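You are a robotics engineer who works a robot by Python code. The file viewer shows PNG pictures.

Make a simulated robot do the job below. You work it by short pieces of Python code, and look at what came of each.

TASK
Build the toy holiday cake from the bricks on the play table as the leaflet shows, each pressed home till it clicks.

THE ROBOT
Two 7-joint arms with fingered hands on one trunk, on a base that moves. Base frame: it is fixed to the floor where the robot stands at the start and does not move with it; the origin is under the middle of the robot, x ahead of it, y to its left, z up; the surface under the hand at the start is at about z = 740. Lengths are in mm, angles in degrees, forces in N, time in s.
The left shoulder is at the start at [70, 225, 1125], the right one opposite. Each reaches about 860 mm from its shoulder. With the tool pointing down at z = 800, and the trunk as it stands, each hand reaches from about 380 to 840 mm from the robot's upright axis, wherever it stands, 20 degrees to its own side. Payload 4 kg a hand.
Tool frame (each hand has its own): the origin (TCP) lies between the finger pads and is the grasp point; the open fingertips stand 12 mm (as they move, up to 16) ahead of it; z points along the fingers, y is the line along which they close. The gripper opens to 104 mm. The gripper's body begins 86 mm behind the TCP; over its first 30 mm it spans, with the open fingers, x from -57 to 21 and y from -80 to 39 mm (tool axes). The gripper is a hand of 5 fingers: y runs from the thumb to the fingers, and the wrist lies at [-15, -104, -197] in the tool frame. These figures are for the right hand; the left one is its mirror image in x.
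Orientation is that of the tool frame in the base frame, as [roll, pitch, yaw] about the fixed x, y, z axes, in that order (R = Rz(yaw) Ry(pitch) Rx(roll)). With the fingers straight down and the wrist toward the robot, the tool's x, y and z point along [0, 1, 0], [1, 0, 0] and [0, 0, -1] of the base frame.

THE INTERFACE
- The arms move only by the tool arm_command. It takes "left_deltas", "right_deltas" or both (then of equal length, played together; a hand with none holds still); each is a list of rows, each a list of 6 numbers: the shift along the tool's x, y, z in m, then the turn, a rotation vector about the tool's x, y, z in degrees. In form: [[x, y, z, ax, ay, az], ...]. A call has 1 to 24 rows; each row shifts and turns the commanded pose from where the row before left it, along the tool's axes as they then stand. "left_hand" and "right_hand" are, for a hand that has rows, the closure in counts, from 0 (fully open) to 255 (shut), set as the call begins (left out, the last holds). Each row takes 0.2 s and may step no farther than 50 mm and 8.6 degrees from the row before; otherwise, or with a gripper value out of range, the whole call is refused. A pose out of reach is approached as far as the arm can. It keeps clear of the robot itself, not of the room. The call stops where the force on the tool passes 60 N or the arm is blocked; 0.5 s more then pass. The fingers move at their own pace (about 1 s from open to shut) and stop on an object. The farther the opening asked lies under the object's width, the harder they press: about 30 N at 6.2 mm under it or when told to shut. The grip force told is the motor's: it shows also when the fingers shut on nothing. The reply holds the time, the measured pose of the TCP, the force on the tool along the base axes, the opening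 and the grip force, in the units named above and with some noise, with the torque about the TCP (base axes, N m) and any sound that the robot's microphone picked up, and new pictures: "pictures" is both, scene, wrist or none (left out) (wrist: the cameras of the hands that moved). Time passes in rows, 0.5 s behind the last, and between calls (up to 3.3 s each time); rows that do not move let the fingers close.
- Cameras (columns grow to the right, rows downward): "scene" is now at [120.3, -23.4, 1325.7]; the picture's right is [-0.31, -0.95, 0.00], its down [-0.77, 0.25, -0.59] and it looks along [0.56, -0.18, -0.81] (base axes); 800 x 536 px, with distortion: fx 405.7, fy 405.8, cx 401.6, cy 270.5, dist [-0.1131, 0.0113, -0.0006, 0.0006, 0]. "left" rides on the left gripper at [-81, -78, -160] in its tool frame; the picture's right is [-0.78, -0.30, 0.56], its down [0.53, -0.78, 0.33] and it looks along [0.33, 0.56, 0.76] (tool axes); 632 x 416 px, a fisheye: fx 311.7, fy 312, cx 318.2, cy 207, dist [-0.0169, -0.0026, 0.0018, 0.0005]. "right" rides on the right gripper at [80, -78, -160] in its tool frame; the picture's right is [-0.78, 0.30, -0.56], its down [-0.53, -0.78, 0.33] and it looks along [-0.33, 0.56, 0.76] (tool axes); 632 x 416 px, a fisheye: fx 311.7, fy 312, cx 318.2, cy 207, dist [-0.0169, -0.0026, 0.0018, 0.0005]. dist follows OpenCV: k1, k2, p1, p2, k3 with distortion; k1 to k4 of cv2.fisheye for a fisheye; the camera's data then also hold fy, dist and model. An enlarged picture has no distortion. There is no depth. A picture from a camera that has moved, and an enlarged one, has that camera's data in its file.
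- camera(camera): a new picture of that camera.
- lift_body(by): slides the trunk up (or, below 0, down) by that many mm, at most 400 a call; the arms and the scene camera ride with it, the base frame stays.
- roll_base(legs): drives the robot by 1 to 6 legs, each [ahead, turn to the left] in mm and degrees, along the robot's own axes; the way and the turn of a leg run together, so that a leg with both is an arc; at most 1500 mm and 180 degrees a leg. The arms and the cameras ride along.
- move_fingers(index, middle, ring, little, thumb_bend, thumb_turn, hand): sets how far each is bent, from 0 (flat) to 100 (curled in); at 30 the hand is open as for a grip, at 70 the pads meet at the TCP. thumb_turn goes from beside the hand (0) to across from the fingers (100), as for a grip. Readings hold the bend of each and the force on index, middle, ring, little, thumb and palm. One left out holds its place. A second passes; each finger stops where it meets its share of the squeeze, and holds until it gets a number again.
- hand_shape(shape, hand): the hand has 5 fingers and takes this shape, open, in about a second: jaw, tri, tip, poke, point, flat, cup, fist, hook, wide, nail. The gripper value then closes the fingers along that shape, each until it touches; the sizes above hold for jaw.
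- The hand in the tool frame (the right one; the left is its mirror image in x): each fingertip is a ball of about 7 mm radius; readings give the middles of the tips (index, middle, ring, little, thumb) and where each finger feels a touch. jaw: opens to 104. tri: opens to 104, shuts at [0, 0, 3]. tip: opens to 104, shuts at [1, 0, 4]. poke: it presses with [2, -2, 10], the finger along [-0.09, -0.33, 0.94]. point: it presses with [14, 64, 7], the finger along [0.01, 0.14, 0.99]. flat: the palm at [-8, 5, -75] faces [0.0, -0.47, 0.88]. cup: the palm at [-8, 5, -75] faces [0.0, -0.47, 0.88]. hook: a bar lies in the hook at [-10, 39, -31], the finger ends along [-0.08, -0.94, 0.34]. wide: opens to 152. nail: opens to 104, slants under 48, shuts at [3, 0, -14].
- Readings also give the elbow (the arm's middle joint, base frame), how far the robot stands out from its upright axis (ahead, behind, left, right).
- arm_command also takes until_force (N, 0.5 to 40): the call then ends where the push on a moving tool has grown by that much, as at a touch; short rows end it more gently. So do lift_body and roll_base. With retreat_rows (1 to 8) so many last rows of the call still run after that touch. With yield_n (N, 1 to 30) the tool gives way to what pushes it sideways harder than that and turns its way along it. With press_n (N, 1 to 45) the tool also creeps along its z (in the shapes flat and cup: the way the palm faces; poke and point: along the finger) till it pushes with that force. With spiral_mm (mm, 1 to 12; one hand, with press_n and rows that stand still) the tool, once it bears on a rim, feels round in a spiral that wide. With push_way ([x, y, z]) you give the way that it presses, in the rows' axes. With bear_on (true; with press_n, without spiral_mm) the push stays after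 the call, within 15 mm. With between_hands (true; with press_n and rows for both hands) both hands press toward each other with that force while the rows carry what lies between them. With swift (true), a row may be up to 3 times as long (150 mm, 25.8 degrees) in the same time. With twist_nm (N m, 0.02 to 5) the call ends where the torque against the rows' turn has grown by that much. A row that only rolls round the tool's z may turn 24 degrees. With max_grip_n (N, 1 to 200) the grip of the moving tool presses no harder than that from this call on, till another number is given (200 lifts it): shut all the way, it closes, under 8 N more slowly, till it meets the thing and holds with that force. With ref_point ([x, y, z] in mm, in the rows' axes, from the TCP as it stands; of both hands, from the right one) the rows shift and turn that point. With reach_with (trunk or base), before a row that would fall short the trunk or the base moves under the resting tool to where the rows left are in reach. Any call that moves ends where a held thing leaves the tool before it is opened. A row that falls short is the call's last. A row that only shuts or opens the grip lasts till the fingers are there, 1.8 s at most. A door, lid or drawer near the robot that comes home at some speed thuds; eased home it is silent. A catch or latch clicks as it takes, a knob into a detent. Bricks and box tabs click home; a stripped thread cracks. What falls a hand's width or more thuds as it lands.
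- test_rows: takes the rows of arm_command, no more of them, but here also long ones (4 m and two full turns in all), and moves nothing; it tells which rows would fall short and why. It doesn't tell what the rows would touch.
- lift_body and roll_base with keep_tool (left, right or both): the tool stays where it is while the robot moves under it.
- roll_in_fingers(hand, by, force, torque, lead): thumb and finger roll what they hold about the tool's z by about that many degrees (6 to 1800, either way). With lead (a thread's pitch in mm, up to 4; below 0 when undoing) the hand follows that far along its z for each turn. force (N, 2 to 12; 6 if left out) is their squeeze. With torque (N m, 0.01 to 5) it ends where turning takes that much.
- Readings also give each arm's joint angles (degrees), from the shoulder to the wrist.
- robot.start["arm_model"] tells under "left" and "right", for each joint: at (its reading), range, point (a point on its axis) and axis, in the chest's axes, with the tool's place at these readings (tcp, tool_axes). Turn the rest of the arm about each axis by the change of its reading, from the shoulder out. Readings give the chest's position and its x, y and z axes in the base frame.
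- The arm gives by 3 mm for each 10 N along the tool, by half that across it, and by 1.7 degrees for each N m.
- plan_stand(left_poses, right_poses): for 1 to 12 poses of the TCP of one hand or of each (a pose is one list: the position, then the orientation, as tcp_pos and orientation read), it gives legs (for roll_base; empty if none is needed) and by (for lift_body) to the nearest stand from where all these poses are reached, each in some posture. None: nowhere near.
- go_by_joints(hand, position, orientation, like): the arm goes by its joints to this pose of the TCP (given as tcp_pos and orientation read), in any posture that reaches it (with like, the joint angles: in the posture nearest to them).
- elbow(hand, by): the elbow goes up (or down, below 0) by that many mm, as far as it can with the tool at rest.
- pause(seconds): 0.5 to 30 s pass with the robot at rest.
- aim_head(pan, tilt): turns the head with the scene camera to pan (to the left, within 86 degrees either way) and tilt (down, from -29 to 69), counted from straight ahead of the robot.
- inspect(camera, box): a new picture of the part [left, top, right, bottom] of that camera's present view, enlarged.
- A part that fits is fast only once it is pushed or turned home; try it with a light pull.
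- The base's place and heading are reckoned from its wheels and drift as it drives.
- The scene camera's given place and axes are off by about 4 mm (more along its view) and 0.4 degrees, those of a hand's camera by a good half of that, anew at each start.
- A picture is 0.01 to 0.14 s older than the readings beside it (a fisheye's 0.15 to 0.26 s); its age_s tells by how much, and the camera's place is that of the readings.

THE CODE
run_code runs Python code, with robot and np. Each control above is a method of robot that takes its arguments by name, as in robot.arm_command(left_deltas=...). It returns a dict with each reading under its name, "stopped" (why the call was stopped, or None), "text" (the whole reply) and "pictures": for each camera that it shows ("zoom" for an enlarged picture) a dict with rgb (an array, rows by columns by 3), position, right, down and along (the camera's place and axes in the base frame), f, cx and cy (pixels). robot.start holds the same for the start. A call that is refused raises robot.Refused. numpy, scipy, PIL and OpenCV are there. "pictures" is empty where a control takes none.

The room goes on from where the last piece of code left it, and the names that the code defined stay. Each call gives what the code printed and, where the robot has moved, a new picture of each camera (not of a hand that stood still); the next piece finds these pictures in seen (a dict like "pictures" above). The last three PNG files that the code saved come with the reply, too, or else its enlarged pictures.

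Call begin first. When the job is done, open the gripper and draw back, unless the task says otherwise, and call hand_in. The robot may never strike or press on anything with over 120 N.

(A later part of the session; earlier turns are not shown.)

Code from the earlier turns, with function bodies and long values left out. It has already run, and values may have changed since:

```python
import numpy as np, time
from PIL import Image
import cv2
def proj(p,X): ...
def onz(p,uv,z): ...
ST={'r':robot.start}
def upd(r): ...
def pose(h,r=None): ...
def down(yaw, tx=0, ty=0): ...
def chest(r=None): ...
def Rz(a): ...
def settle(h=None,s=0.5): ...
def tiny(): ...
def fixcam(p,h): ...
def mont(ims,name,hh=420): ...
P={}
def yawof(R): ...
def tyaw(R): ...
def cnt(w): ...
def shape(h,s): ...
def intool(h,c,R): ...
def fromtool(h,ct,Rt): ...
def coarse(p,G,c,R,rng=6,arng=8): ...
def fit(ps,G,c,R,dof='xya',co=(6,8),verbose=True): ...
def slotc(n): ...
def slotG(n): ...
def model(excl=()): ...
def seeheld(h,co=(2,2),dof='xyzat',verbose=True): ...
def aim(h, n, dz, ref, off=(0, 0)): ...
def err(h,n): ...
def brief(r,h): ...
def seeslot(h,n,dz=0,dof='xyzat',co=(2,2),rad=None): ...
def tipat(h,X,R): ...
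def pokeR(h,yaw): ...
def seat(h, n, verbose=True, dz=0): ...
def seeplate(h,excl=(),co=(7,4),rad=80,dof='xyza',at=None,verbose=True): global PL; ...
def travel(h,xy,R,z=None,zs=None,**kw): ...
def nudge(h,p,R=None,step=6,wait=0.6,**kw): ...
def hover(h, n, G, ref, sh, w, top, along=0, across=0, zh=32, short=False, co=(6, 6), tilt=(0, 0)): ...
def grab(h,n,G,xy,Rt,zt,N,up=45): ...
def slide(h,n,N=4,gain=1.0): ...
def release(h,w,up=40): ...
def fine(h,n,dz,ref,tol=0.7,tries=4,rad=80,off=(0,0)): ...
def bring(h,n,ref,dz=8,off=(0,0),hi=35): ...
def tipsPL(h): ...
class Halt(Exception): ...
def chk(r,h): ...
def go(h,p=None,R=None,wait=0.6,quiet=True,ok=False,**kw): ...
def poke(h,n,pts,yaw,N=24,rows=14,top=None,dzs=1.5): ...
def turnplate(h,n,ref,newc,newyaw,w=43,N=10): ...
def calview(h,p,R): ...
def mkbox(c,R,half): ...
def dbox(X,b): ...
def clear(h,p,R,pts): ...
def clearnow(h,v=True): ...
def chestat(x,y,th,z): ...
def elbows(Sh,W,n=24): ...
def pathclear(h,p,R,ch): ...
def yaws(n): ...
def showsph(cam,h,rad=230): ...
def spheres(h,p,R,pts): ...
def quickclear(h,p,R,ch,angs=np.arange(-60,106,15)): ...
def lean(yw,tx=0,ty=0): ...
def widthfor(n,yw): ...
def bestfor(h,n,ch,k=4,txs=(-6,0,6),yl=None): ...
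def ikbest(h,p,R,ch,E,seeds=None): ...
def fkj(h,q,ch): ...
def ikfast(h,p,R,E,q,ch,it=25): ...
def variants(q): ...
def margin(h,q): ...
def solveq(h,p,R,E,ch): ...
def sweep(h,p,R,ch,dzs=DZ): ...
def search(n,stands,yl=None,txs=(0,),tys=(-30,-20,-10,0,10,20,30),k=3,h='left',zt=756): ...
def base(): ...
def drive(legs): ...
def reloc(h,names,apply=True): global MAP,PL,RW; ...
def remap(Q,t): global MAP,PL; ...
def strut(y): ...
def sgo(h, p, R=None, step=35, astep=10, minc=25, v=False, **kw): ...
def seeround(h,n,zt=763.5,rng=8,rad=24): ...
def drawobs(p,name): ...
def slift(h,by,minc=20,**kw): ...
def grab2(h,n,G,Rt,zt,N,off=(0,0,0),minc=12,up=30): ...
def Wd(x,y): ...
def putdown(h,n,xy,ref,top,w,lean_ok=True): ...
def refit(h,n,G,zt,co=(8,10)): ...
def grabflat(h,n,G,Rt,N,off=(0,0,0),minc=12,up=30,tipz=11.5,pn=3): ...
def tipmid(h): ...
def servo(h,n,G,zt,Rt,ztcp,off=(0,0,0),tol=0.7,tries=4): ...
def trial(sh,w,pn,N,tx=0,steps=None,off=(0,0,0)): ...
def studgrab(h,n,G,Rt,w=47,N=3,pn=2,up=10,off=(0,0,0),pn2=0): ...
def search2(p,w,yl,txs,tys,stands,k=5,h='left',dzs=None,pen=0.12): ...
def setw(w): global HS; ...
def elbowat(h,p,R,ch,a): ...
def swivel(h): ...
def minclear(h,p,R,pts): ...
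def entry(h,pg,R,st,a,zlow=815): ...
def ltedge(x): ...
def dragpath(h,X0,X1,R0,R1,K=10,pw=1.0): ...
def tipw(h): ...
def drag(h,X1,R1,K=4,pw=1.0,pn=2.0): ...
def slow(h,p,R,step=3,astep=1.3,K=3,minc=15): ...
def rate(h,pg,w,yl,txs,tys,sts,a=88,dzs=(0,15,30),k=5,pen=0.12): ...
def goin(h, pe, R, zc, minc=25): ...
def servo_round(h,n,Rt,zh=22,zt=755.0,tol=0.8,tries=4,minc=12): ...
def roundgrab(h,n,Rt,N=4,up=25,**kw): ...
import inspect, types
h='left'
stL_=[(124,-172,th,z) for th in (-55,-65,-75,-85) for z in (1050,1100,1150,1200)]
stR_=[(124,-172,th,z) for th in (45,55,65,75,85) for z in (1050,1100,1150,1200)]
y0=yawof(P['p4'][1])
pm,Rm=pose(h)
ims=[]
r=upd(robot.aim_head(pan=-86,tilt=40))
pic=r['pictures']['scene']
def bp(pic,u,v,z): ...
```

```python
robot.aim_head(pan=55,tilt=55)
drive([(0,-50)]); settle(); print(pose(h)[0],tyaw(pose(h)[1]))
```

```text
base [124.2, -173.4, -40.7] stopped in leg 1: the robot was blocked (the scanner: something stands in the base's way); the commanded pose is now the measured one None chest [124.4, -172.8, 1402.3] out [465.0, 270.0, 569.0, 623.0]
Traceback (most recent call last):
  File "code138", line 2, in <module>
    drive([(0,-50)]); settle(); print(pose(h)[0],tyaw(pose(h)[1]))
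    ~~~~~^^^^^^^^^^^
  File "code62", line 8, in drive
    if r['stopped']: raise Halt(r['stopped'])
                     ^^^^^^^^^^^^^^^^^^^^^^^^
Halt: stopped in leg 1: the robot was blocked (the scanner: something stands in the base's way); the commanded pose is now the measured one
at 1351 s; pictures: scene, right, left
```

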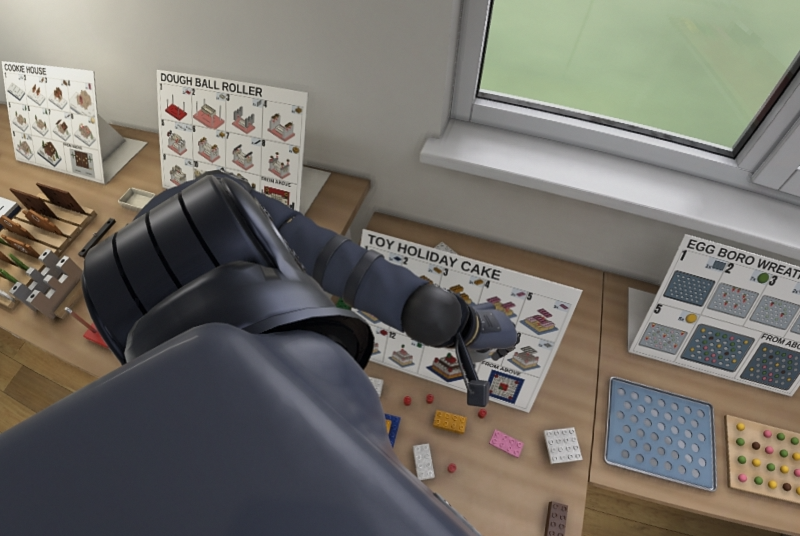

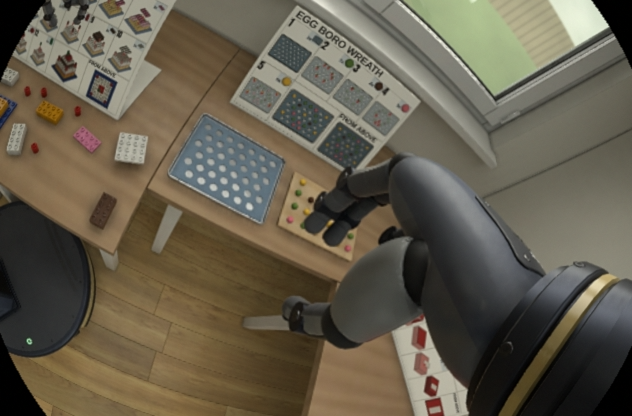

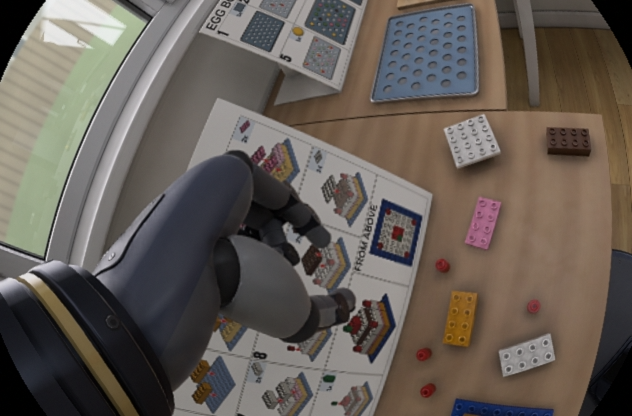

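```python
drive([(-15,0),(0,-36)]); settle(); print(pose(h)[0],tyaw(pose(h)[1]))
```

```text
base [112.8, -163.6, -45.1] stopped in leg 2: the robot was blocked (the scanner: something stands in the base's way); the commanded pose is now the measured one None chest [113.5, -163.3, 1402.6] out [465.0, 270.0, 569.0, 623.0]
Traceback (most recent call last):
  File "code139", line 1, in <module>
    drive([(-15,0),(0,-36)]); settle(); print(pose(h)[0],tyaw(pose(h)[1]))
    ~~~~~^^^^^^^^^^^^^^^^^^^
  File "code62", line 8, in drive
    if r['stopped']: raise Halt(r['stopped'])
                     ^^^^^^^^^^^^^^^^^^^^^^^^
Halt: stopped in leg 2: the robot was blocked (the scanner: something stands in the base's way); the commanded pose is now the measured one
at 1355 s; pictures: scene, right, left
```

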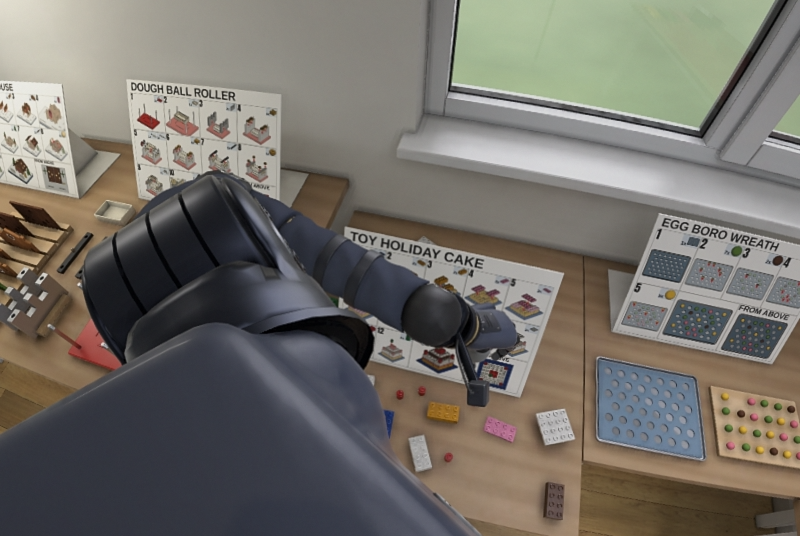

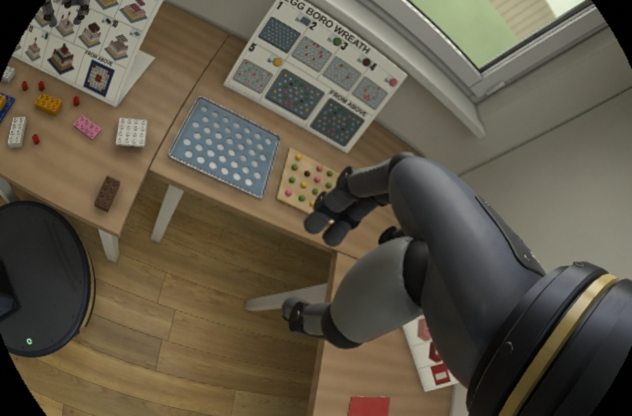

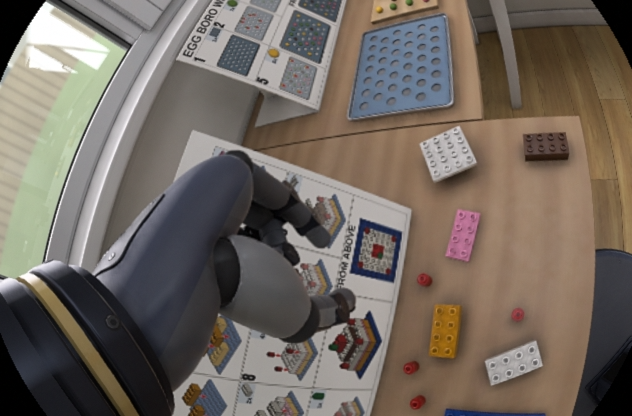

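```python
z=fixcam(dict(robot.inspect(camera='right',box=[0,150,200,380])['pictures']['zoom']),'right')
im=np.ascontiguousarray(z['rgb']).copy(); bb=base()
for rad,col in [(270,(0,255,0)),(320,(255,0,0))]:
  for zz in (0,250):
    t=np.radians(np.arange(0,361,5)); X=np.c_[bb[0]+rad*np.cos(t),bb[1]+rad*np.sin(t),t*0+zz]
    cv2.polylines(im,[np.round(proj(z,X)).astype(np.int32)],False,col,1)
for L in [(360,48),(331,-413)]:
    cv2.polylines(im,[np.round(proj(z,np.array([[L[0],L[1],0],[L[0],L[1],700.]]))).astype(np.int32)],False,(0,255,255),1)
Image.fromarray(im).resize((im.shape[1]*2,im.shape[0]*2)).save('m.png'); print(im.shape)
```

```text
(632, 632, 3)
at 1355 s; pictures: m.png
```

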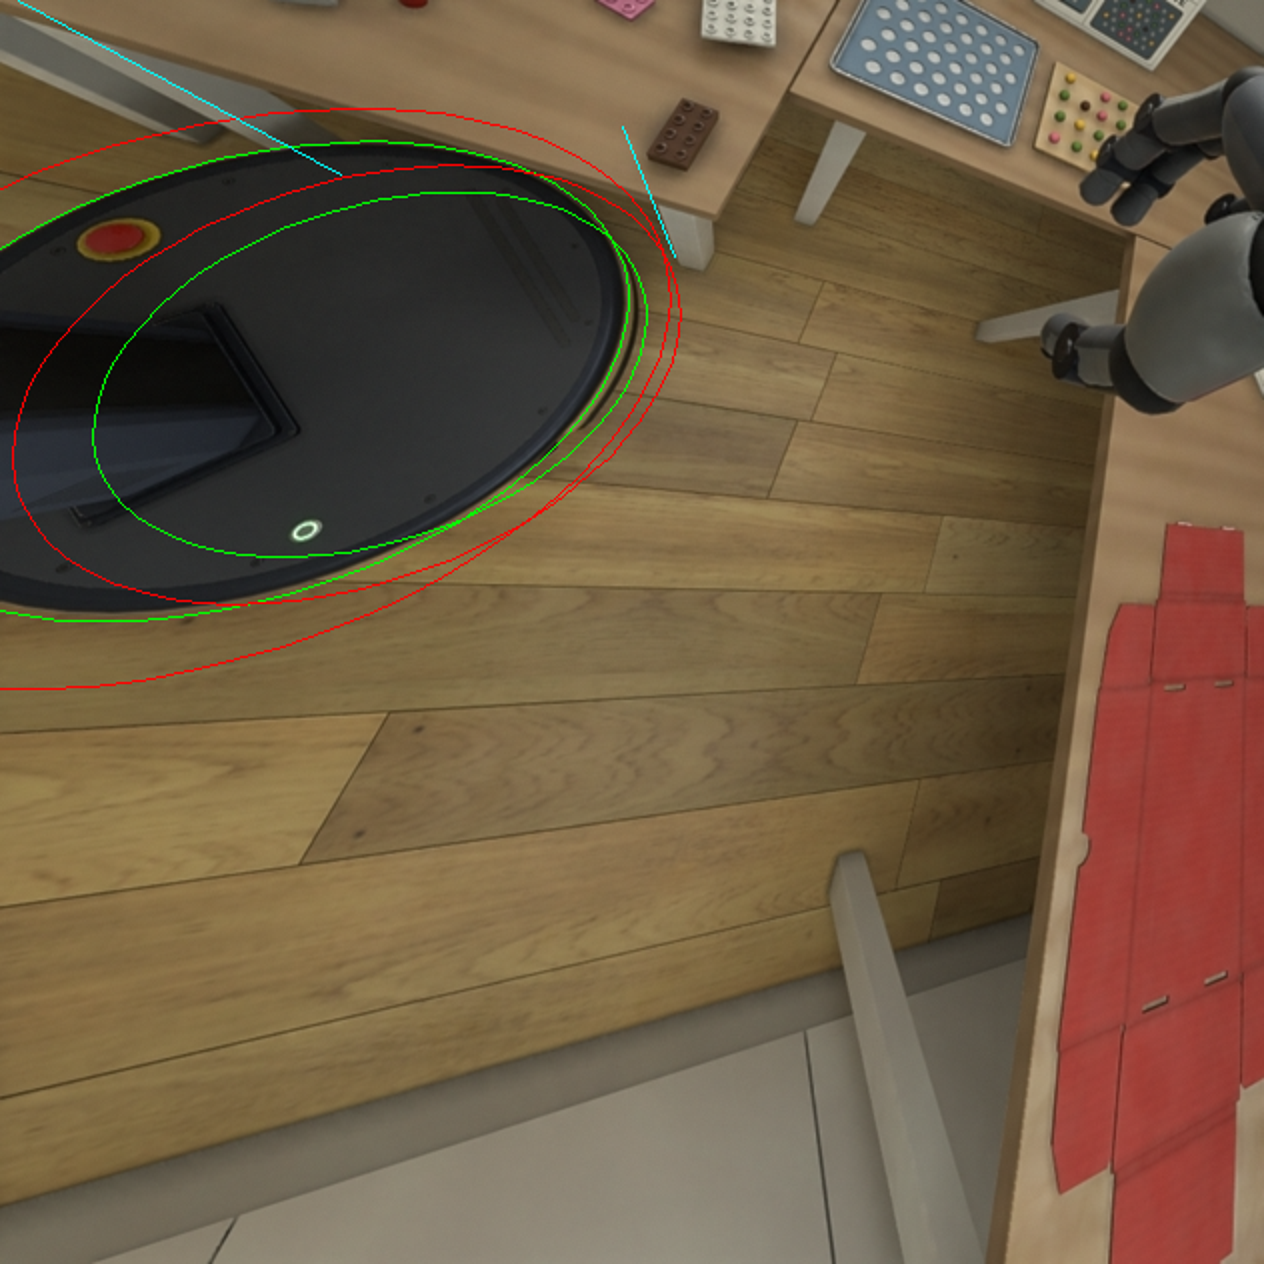

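```python
def torob(X):
    bb=base(); return Rz(-bb[2])@(np.array(X)-[bb[0],bb[1],0])
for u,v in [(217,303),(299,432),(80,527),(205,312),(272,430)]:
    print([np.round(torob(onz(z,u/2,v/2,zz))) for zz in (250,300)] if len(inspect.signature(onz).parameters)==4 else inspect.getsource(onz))
for u,v in [(100,20),(400,115),(715,215)]:
    X=onz(z,u/2,v/2,725); print(X,torob(X))
```

```text
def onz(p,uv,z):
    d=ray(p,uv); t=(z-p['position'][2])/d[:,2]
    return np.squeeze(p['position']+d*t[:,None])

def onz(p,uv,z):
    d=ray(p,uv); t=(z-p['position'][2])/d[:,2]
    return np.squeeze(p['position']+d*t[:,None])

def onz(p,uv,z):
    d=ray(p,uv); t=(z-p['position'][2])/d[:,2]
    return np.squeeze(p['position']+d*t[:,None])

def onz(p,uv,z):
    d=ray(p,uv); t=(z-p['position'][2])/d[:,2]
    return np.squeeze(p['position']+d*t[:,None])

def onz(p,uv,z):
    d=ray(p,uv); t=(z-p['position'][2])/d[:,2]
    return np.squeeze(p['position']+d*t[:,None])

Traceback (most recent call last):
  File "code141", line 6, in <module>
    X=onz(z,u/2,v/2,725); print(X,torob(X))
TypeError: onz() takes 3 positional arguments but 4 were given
at 1355 s; pictures: none, as the robot has not moved
```

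```python
for u,v in [(217,303),(299,432),(80,527),(205,312),(272,430)]:
    print([np.round(torob(onz(z,np.array([[u/2,v/2]]),zz))) for zz in (250,300)])
for u,v in [(100,20),(400,115),(715,215)]:
    X=onz(z,np.array([[u/2,v/2]]),725); print(X,torob(X))
print(pose('right'))
```

```text
[array([-55.,  96., 250.]), array([-40.,  78., 300.])]
[array([-56., -84., 250.]), array([-40., -94., 300.])]
[array([-189.,  -81.,  250.]), array([-167.,  -90.,  300.])]
[array([-65.,  90., 250.]), array([-49.,  73., 300.])]
[array([-70., -69., 250.]), array([-54., -79., 300.])]
[ 296.1  -143.67  725.  ] [115.27 143.91 725.  ]
[ 281.22 -292.77  725.  ] [210.37  28.12 725.  ]
[ 258.34 -519.54  725.  ] [ 354.86 -148.16  725.  ]
(array([ 161.4, -678.7, 1196.4]), array([[ 0.26,  0.97, -0.  ],
       [ 0.97, -0.26, -0.  ],
       [-0.  , -0.  , -1.  ]]))
at 1355 s; pictures: none, as the robot has not moved
```

```python
for bx in (85,100):
    sts=[(bx,-170,th,z) for th in (-65,-75,-85) for z in (1050,1100,1150)]
    print('base x',bx)
    y0=yawof(P['w4'][1]); print('w4'); search2(np.r_[P['w4'][0][:2],759.3],76,[y0,y0-180],(0,),(-20,-10,0,10,20),sts,k=3,dzs=(0,8,15,22,30),pen=0.2)
    y0=yawof(P['w3'][1]); print('w3'); search2(np.r_[P['w3'][0][:2],759.3],43,[y0-90],(0,),(-20,-10,0,10,20),sts,k=3,dzs=(0,8,15,22,30),pen=0.2)
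    y0=yawof(P['p4'][1]); print('p4'); search2(np.r_[P['p4'][0][:2],738],43,[y0+90],(0,),(-10,0,10),sts,k=3,dzs=(0,4,8,12,15),pen=0.4)
    print('g'); search2(np.r_[P['g'][0][:2],752],28,[-75,-90,-105],(0,),(-10,0,10),sts,k=2,dzs=(0,8,15,22,30),pen=0.2)
```

```text
base x 85
w4
(85, -170, -75, 1150) 85/0/20 e10 hand 35(wall20) arm 33 [[-56, 110, -23, 67, 128, -67, 119], [-56, 110, -23, 67, -52, 67, -61]]
(85, -170, -85, 1150) 85/0/20 e0 hand 35(wall20) arm 32 [[146, 77, 124, 67, 136, -61, 112], [146, 77, 124, 67, -44, 61, -68], [-34, 103, -56, 67, 136, -61, 112], [-34, 103, -56, 67, -44, 61, -68]]
(85, -170, -75, 1100) 85/0/20 e0 hand 35(wall20) arm 28 [[-48, 119, -39, 73, 139, -64, 113], [-48, 119, -39, 73, -41, 64, -67]]
w3
(85, -170, -65, 1150) -32/0/0 e-10 hand 44(wall8) arm 18 [[-58, 118, -39, 75, 98, 29, 57], [-58, 118, -39, 75, -82, -29, -123]]
(85, -170, -75, 1150) -32/0/0 e-10 hand 44(wall8) arm 17 [[146, 73, 115, 74, 94, 31, 57], [146, 73, 115, 74, -86, -31, -123], [-34, 107, -65, 74, 94, 31, 57], [-34, 107, -65, 74, -86, -31, -123]]
(85, -170, -85, 1150) -32/0/0 e-20 hand 44(wall8) arm 13 [[-1, 101, -108, 69, -86, -39, -118], [-1, 101, -108, 69, 94, 39, 62]]
p4
(85, -170, -85, 1100) 169/0/0 e0 hand 14(sill19) arm 14 [[-60, 104, -29, 47, -2, 87, -3]]
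(85, -170, -85, 1150) 169/0/0 e20 hand 14(sill19) arm 11 [[60, 83, -132, 37, -21, 89, 4]]
(85, -170, -85, 1050) 169/0/0 e0 hand 14(sill19) arm 9 [[-39, 108, -50, 52, -2, 89, -3], [141, 72, 130, 52, -2, 89, -3]]
g
(85, -170, -75, 1150) -90/0/0 e-10 hand 40(sill19) arm 27 [[126, 76, 136, 60, -123, -59, -135], [126, 76, 136, 60, 57, 59, 45], [-54, 104, -44, 60, -123, -59, -135], [-54, 104, -44, 60, 57, 59, 45]]
(85, -170, -75, 1150) -105/0/10 e-10 hand 40(stL20) arm 27 [[128, 75, 133, 62, -122, -60, -155], [128, 75, 133, 62, 58, 60, 25], [-52, 105, -47, 62, -122, -60, -155], [-52, 105, -47, 62, 58, 60, 25]]
base x 100
w4
(100, -170, -75, 1150) 85/0/20 e0 hand 35(wall20) arm 39 [[-58, 116, -29, 72, 137, -61, 117], [-58, 116, -29, 72, -43, 61, -63]]
(100, -170, -85, 1150) 85/0/20 e0 hand 35(wall20) arm 38 [[150, 75, 121, 72, 135, -59, 115], [150, 75, 121, 72, -45, 59, -65], [-30, 105, -59, 72, 135, -59, 115], [-30, 105, -59, 72, -45, 59, -65]]
(100, -170, -75, 1100) 85/0/20 e0 hand 35(wall20) arm 35 [[135, 60, 139, 78, 138, -62, 115], [135, 60, 139, 78, -42, 62, -65], [-45, 120, -41, 78, 138, -62, 115], [-45, 120, -41, 78, -42, 62, -65]]
w3
(100, -170, -65, 1150) -32/0/0 e-10 hand 44(wall8) arm 23 [[124, 61, 139, 80, -77, -29, -129], [124, 61, 139, 80, 103, 29, 51], [-56, 119, -41, 80, -77, -29, -129], [-56, 119, -41, 80, 103, 29, 51]]
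(100, -170, -75, 1150) -32/0/0 e-10 hand 44(wall8) arm 23 [[149, 72, 113, 78, -82, -31, -128], [149, 72, 113, 78, 98, 31, 52], [-31, 108, -67, 78, -82, -31, -128], [-31, 108, -67, 78, 98, 31, 52]]
(100, -170, -85, 1150) -32/0/0 e-20 hand 44(wall8) arm 19 [[-2, 103, -107, 74, -82, -40, -123], [-2, 103, -107, 74, 98, 40, 57]]
p4
(100, -170, -85, 1100) 169/0/-10 e0 hand 21(sill19) arm 24 [[-59, 108, -30, 53, -8, 83, 7]]
(100, -170, -85, 1150) 169/0/0 e30 hand 14(sill19) arm 22 [[40, 88, -103, 46, -31, 86, 9]]
(100, -170, -85, 1050) 169/0/0 e0 hand 14(sill19) arm 21 [[146, 69, 126, 59, -2, 85, -3], [-34, 111, -54, 59, -2, 85, -3]]
g
(100, -170, -75, 1150) -90/0/0 e-10 hand 40(sill19) arm 36 [[131, 75, 130, 65, -121, -58, -139], [131, 75, 130, 65, 59, 58, 41], [-49, 105, -50, 65, -121, -58, -139], [-49, 105, -50, 65, 59, 58, 41]]
(100, -170, -75, 1150) -105/0/10 e-10 hand 40(stL20) arm 35 [[134, 74, 128, 68, -121, -59, -158], [134, 74, 128, 68, 59, 59, 22], [-46, 106, -52, 68, -121, -59, -158], [-46, 106, -52, 68, 59, 59, 22]]
at 1355 s; pictures: none, as the robot has not moved
```

```python
try:
    drive([(0,45)]); drive([(-13,0)]); drive([(0,-79)])
finally:
    settle(); print(base())
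```

```text
base [110.7, -165.9, 0.1] None None chest [111.7, -161.4, 1401.9] out [465.0, 270.0, 569.0, 622.0]
base [97.5, -160.0, 0.4] None None chest [99.0, -162.2, 1400.9] out [463.0, 270.0, 569.0, 623.0]
base [101.6, -163.3, -80.1] None None chest [99.4, -162.9, 1400.9] out [465.0, 270.0, 568.0, 623.0]
[ 101.6 -163.3  -80. ]
at 1362 s; pictures: scene, right, left
```

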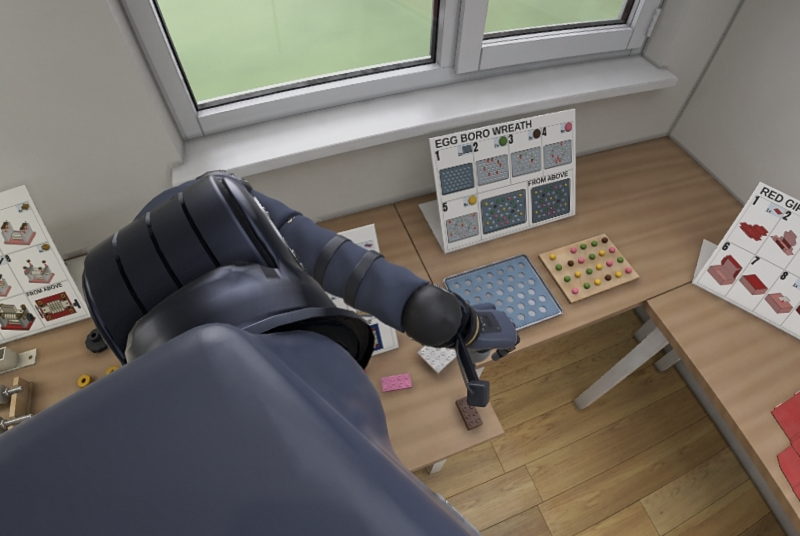

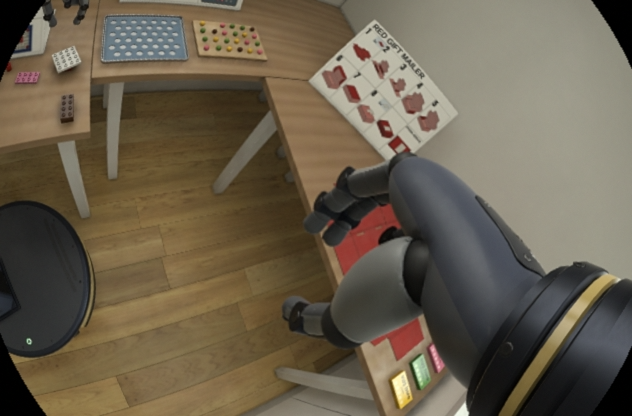

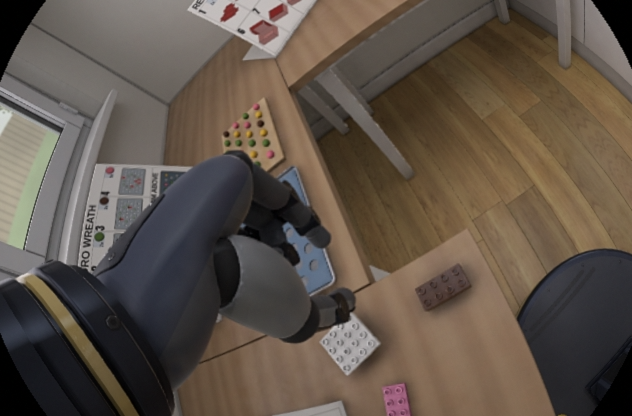

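```python
print(pose(h)[0],tyaw(pose(h)[1]))
sgo(h,[420,-400,900],down(-100),step=90,astep=15)
Q,t=reloc(h,['p1','b2','o4','top'],apply=False)
pic1=robot.camera(camera='left')['pictures']['left']['rgb']
sgo(h,[430,-470,960],down(-165),step=90,astep=15)
pic2=robot.camera(camera='left')['pictures']['left']['rgb']; mont([pic1,pic2],'m.png')
```

```text
[ 341.5 -477.2  978.4] -94.89790560277181
least 146 clear [('stR', 146, 17), ('board', 148, 11), ('stL', 261, 25)] q [-9.6, 71.5, -53.4, 122.2, -13.1, -34.3, 72.1] elbow [638.1, -129.3, 1281.2]
p1 [-4.62 -7.13  0.  ] -1.14 (8, 0.01)
b2 [-7.15 -5.26  0.  ] -1.01 (8, 0.03)
o4 [-3.4  -4.46  0.  ] -1.09 (6, 0.0)
top [-6.79 -7.96  0.  ] -1.02 (15, 0.03)
turn -1.10 shift at plate [ 0.71 -6.28  0.  ] res 0.3641322791788184
least 146 clear [('board', 160, 12), ('stR', 184, 13), ('egg', 228, 19)] q [52.8, 73.0, -93.0, 106.6, 109.5, -36.9, -74.7] elbow [655.4, -228.6, 1332.8]
at 1371 s; pictures: scene, left, m.png
```

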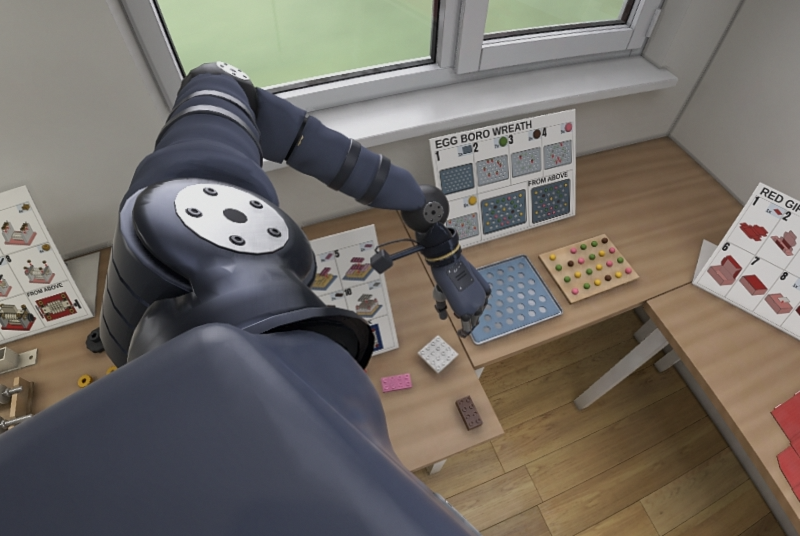

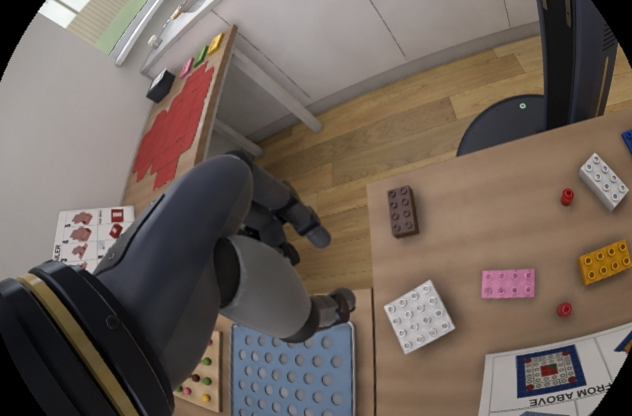

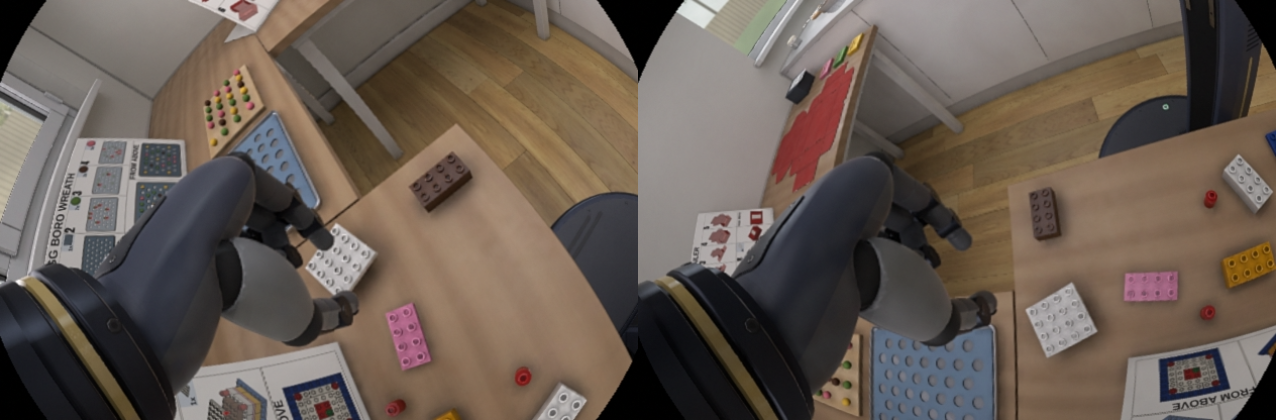

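```python
remap(Q,t)
sgo(h,[450,-470,1020],lean(-165,-30,0),step=90,astep=15)
pic=fixcam(dict(robot.camera(camera='left')['pictures']['left']),'left'); im=np.ascontiguousarray(pic['rgb']).copy()
c,Rc=chest()
for dz in (-200,-300,-400,-500):
    X=np.array([[-150,150,dz],[120,150,dz],[120,-150,dz],[-150,-150,dz],[-150,150,dz]],float); X=np.concatenate([np.linspace(X[i],X[i+1],10) for i in range(4)])@Rc.T+c
    cv2.polylines(im,[np.round(proj(pic,X)).astype(np.int32)],False,(0,255,0),1)
Image.fromarray(im).resize((1264,832)).save('m.png')
```

```text
least 89 clear [('board', 89, 19), ('stR', 164, 20), ('egg', 194, 19)] q [38.5, 77.5, -79.1, 93.2, 160.2, -56.5, -121.9] elbow [657.1, -194.0, 1333.6]
at 1374 s; pictures: scene, left, m.png
```

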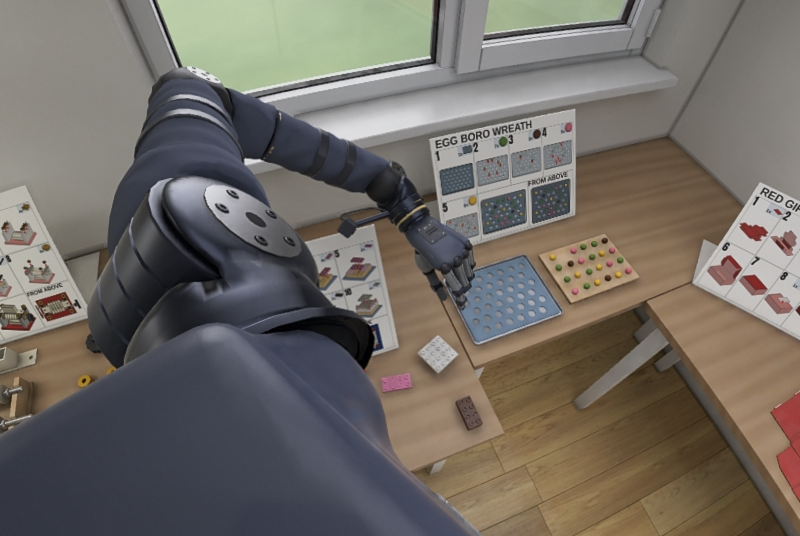

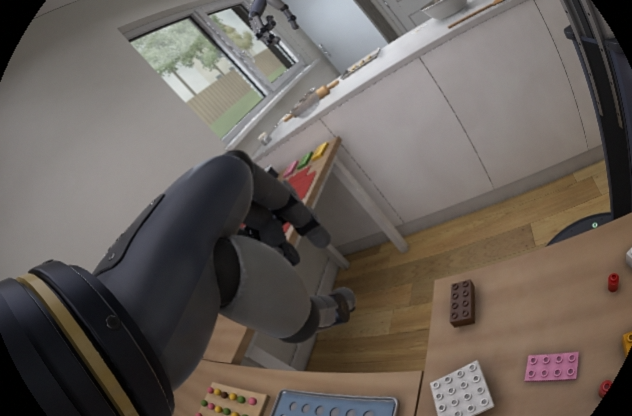

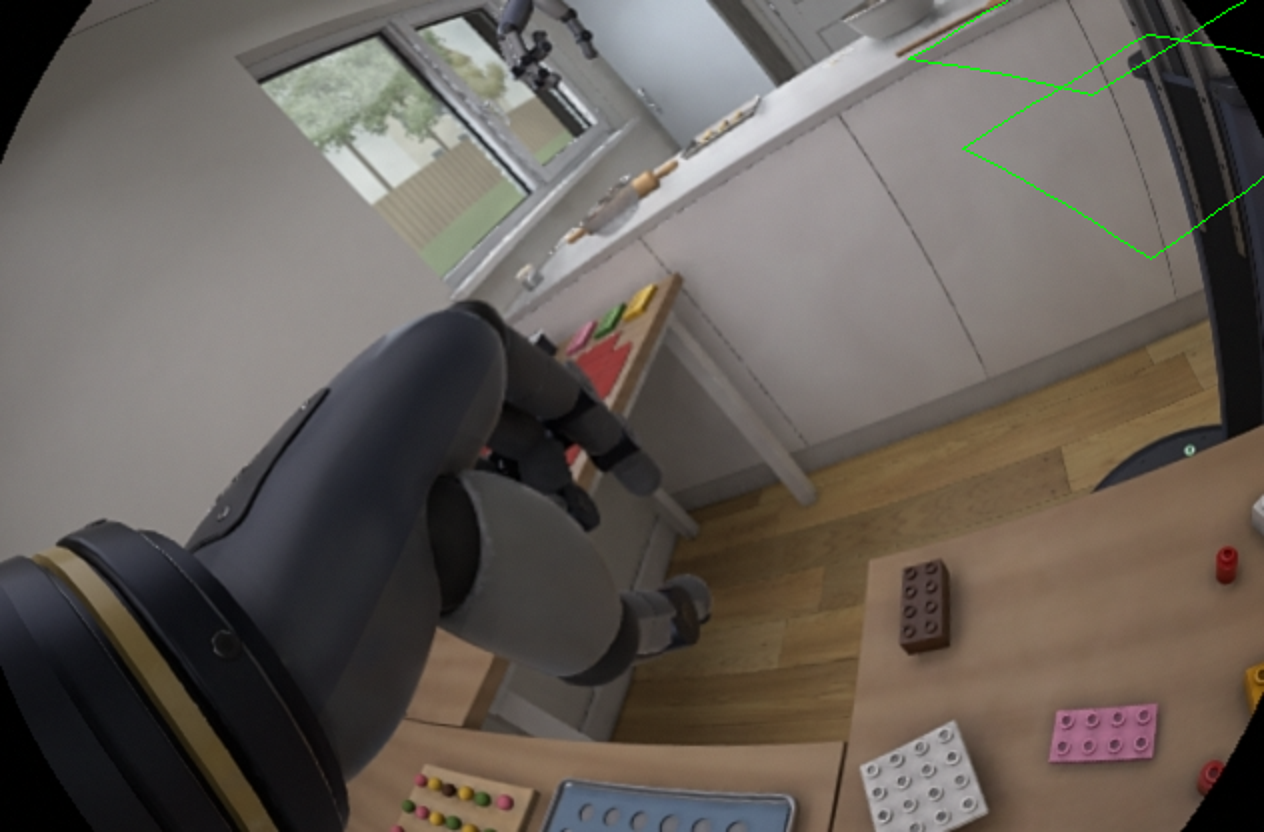

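```python
sgo(h,[520,-470,1080],down(-100),step=90,astep=15)
slift(h,1440-chest()[0][2])
ch=chest(); st=(ch[0][0],ch[0][1],base()[2]); print(st, yawof(ch[1]))
st=(ch[0][0],ch[0][1],yawof(ch[1]))
sts=[st+(z,) for z in (1080,1110,1140,1170)]
for n in ['g','w3','w4','p4']: print(n,P[n][0],yawof(P[n][1]))
def scan(p,w,R,zs=(1080,1110,1140,1170),angs=(-40,-30,-20,-10,0,10,20,30,40),dzs=(0,10,20,30)):
    setw(w)
    for zc in zs:
        ch=chestat(*st,zc); s=''
        for a in angs:
            pts=elbowat(h,p,R,ch,a)
            if pts is None: s+=' far'; continue
            m=min(minclear(h,p+[0,0,dz],R,pts+[0,0,dz]) for dz in dzs); qs=solveq(h,p,R,pts[3],ch)
            qs=[q for q in qs or [] if q[2]<40 and q[0]<100]
            s+=f' {a}:{m[0]:.0f}{m[1][:2]}{m[2]}'+(f'[{qs[0][0]:.0f},{qs[0][1]:.0f},{qs[0][2]:.0f}]' if qs else '[-]')
        print(zc,s)
scan(np.r_[P['g'][0][:2],752],28,down(-92),dzs=range(0,301,20))
```

```text
least 115 clear [('board', 148, 1), ('stR', 196, 1), ('egg', 215, 11)] q [28.4, 100.1, -61.9, 129.9, 50.4, -25.5, 35.6] elbow [654.3, -123.8, 1442.9]
sweep least (154, 'board', 1, 13)
chest z 1444.1 clear [('board', 167, 1), ('stR', 224, 1), ('egg', 238, 11)] q [31.5, 99.5, -65.1, 129.6, 50.2, -25.7, 35.1] elbow [656.3, -123.3, 1479.2]
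(np.float64(101.5), np.float64(-162.3), np.float64(-80.0)) -80.11283977027423
g [ 835.47 -220.11  763.5 ] -1.1038698883813212
w3 [ 889.12 -164.11  763.5 ] 56.541279217665924
w4 [ 788.64 -148.59  763.5 ] 84.12170532325645
p4 [ 788.96 -268.74  750.7 ] 78.32547523672474
1080  -40:21bo25[-] -30:25bo25[-48,115,-70] -20:26bo20[-35,113,-74] -10:26bo20[-20,112,-79] 0:26bo20[-4,111,-86] 10:24bo25[12,111,-92] 20:18bo25[28,111,-99] 30:10bo25[43,113,-105] 40:1bo25[56,114,-109]
1110  -40:25bo25[-] -30:26bo20[-55,112,-63] -20:26bo20[-41,109,-68] -10:26bo20[-24,108,-75] 0:26bo20[-5,107,-84] 10:26bo20[14,107,-95] 20:23bo25[33,108,-104] 30:15bo25[49,109,-112] 40:6bo25[64,112,-117]
1140  -40:26bo20[-] -30:26bo20[-] -20:26bo20[-50,106,-58] -10:26bo20[-31,103,-68] 0:26bo20[-8,102,-82] 10:26bo20[18,102,-99] 20:26bo20[41,104,-113] 30:19bo25[59,106,-122] 40:10bo25[74,109,-127]
1170  -40:26bo20[-] -30:26bo20[-] -20:26bo20[-] -10:26bo20[-44,99,-55] 0:26bo20[-13,97,-77] 10:26bo20[27,98,-108] 20:26bo20[56,100,-128] 30:22bo25[74,103,-137] 40:13bo25[87,107,-141]
at 1381 s; pictures: scene, right, left
```

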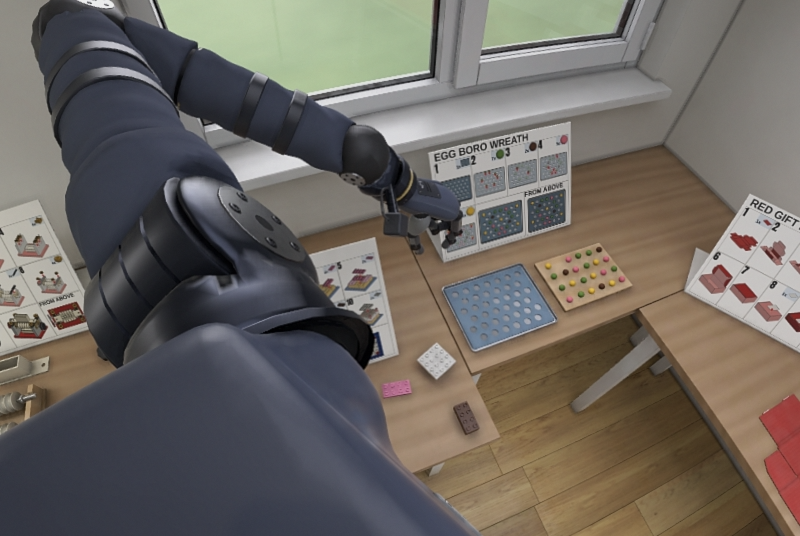

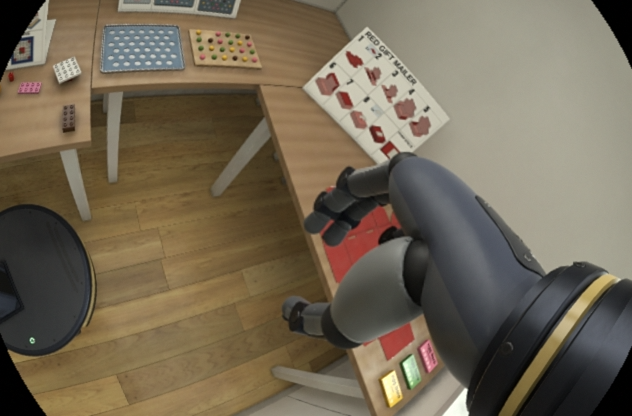

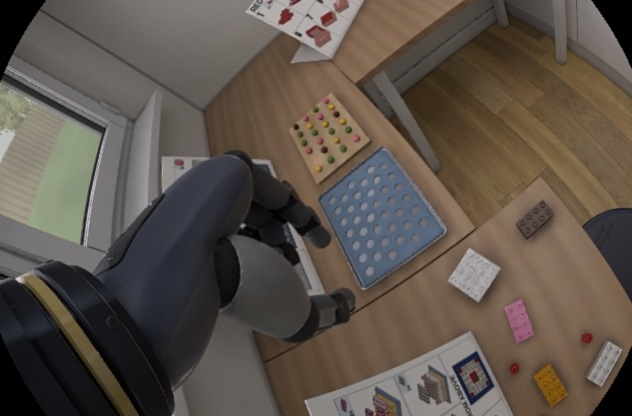

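```python
setw(28); pg=np.r_[P['g'][0][:2],752]; ch=chestat(*st,1130)
for yw in (-80,-90,-95,-100,-105):
    for dx in (-8,0,8):
        R=down(yw); p=pg+[dx,0,35]; pts=elbowat(h,p,R,ch,0)
        print(yw,dx,min(minclear(h,p+[0,0,dz],R,pts+[0,0,dz]) for dz in range(0,301,15)),end=' | ')
    print()
sgo(h,[700,-330,1125],down(-95),step=70,astep=15)
sgo(h,[pg[0],pg[1],1105],down(-95),step=50,astep=15); print(swivel(h))
```

```text
-80 -8 (np.float64(3.9), 'board', 20) | -80 0 (np.float64(11.7), 'board', 20) | -80 8 (np.float64(18.4), 'sill', 8) | 
-90 -8 (np.float64(15.3), 'board', 20) | -90 0 (np.float64(23.2), 'board', 20) | -90 8 (np.float64(20.3), 'sill', 8) | 
-95 -8 (np.float64(22.1), 'board', 20) | -95 0 (np.float64(29.8), 'sill', 8) | -95 8 (np.float64(21.8), 'sill', 8) | 
-100 -8 (np.float64(29.6), 'board', 20) | -100 0 (np.float64(21.7), 'sill', 19) | -100 8 (np.float64(13.8), 'sill', 19) | 
-105 -8 (np.float64(20.9), 'sill', 19) | -105 0 (np.float64(12.9), 'sill', 19) | -105 8 (np.float64(4.9), 'sill', 19) | 
least 100 clear [('board', 105, 1), ('stR', 180, 1), ('wall', 213, 16)] q [-4.9, 123.7, -69.5, 108.3, 55.8, 30.2, 34.2] elbow [616.7, -164.6, 1607.1]
least 84 clear [('wall', 84, 16), ('sill', 103, 1), ('board', 161, 1)] q [-10.2, 108.8, -82.0, 69.0, 46.5, 59.4, 46.0] elbow [650.0, -154.3, 1531.0]
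-2.0
at 1391 s; pictures: scene, left
```

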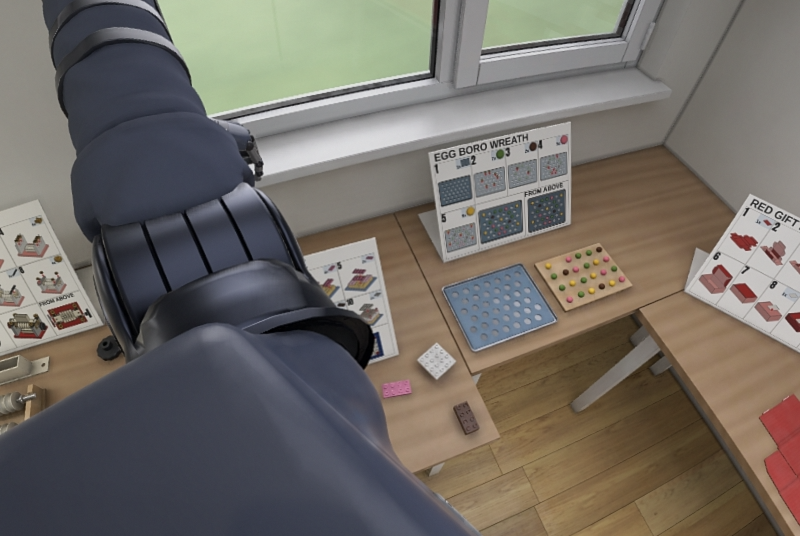

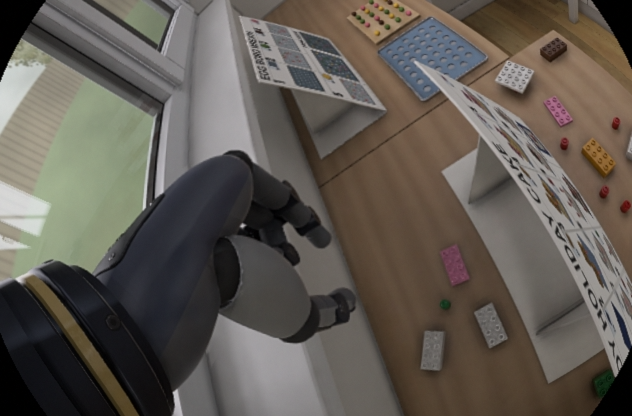

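```python
pic=fixcam(dict(robot.camera(camera='left')['pictures']['left']),'left'); drawobs(pic,'m.png')
Image.open('m.png').resize((1264,832)).save('m.png')
```

```text
at 1391 s; pictures: m.png
```

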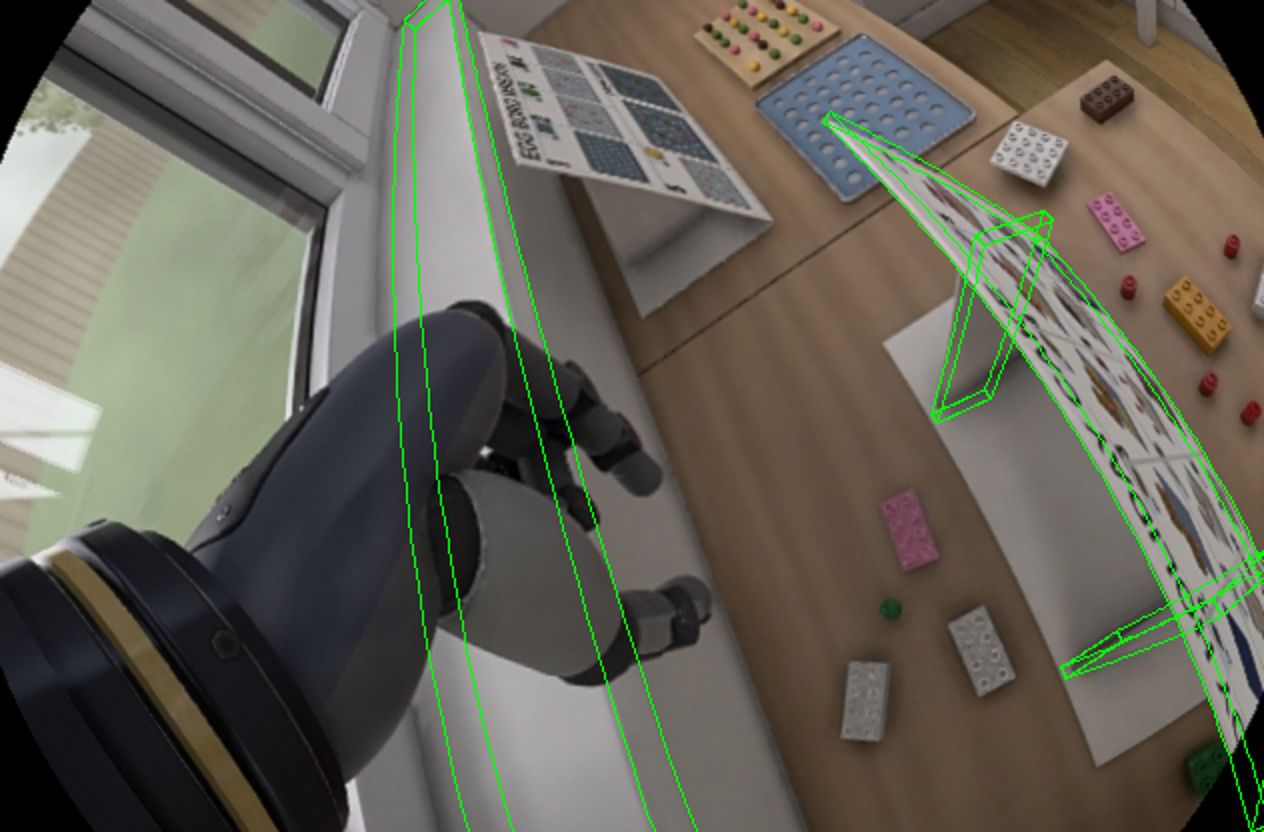

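```python
slift(h,-170,minc=20,until_force=8)
pic1=robot.camera(camera='left')['pictures']['left']['rgb']
slift(h,-140,minc=20,until_force=8)
a=seeround(h,'g'); mont([pic1,a],'m.png'); print(pose(h)[0],swivel(h))
```

```text
sweep least (28, 'sill', 8, -170)
chest z 1272.0 clear [('sill', 29, 8), ('wall', 85, 16), ('board', 87, 20)] q [-10.9, 109.0, -81.6, 69.1, 47.0, 59.6, 45.9] elbow [649.0, -155.7, 1358.7]
sweep least (29, 'sill', 16, -50)
chest z 1131.2 clear [('sill', 29, 19), ('board', 45, 20), ('stL', 75, 20)] q [-11.5, 109.1, -81.4, 69.1, 47.4, 59.8, 45.8] elbow [653.3, -158.5, 1218.3]
g [ 835.47 -220.11  763.5 ] fit [ 836.18 -218.36  763.5 ] [0. 0. 0.] {'n': 26, 'studs': 1, 'mad': 0.01, 'r': 2.92, 'sc': 0.5}
[ 836.4 -221.1  796.1] -4.0
at 1412 s; pictures: scene, right, left, m.png
```

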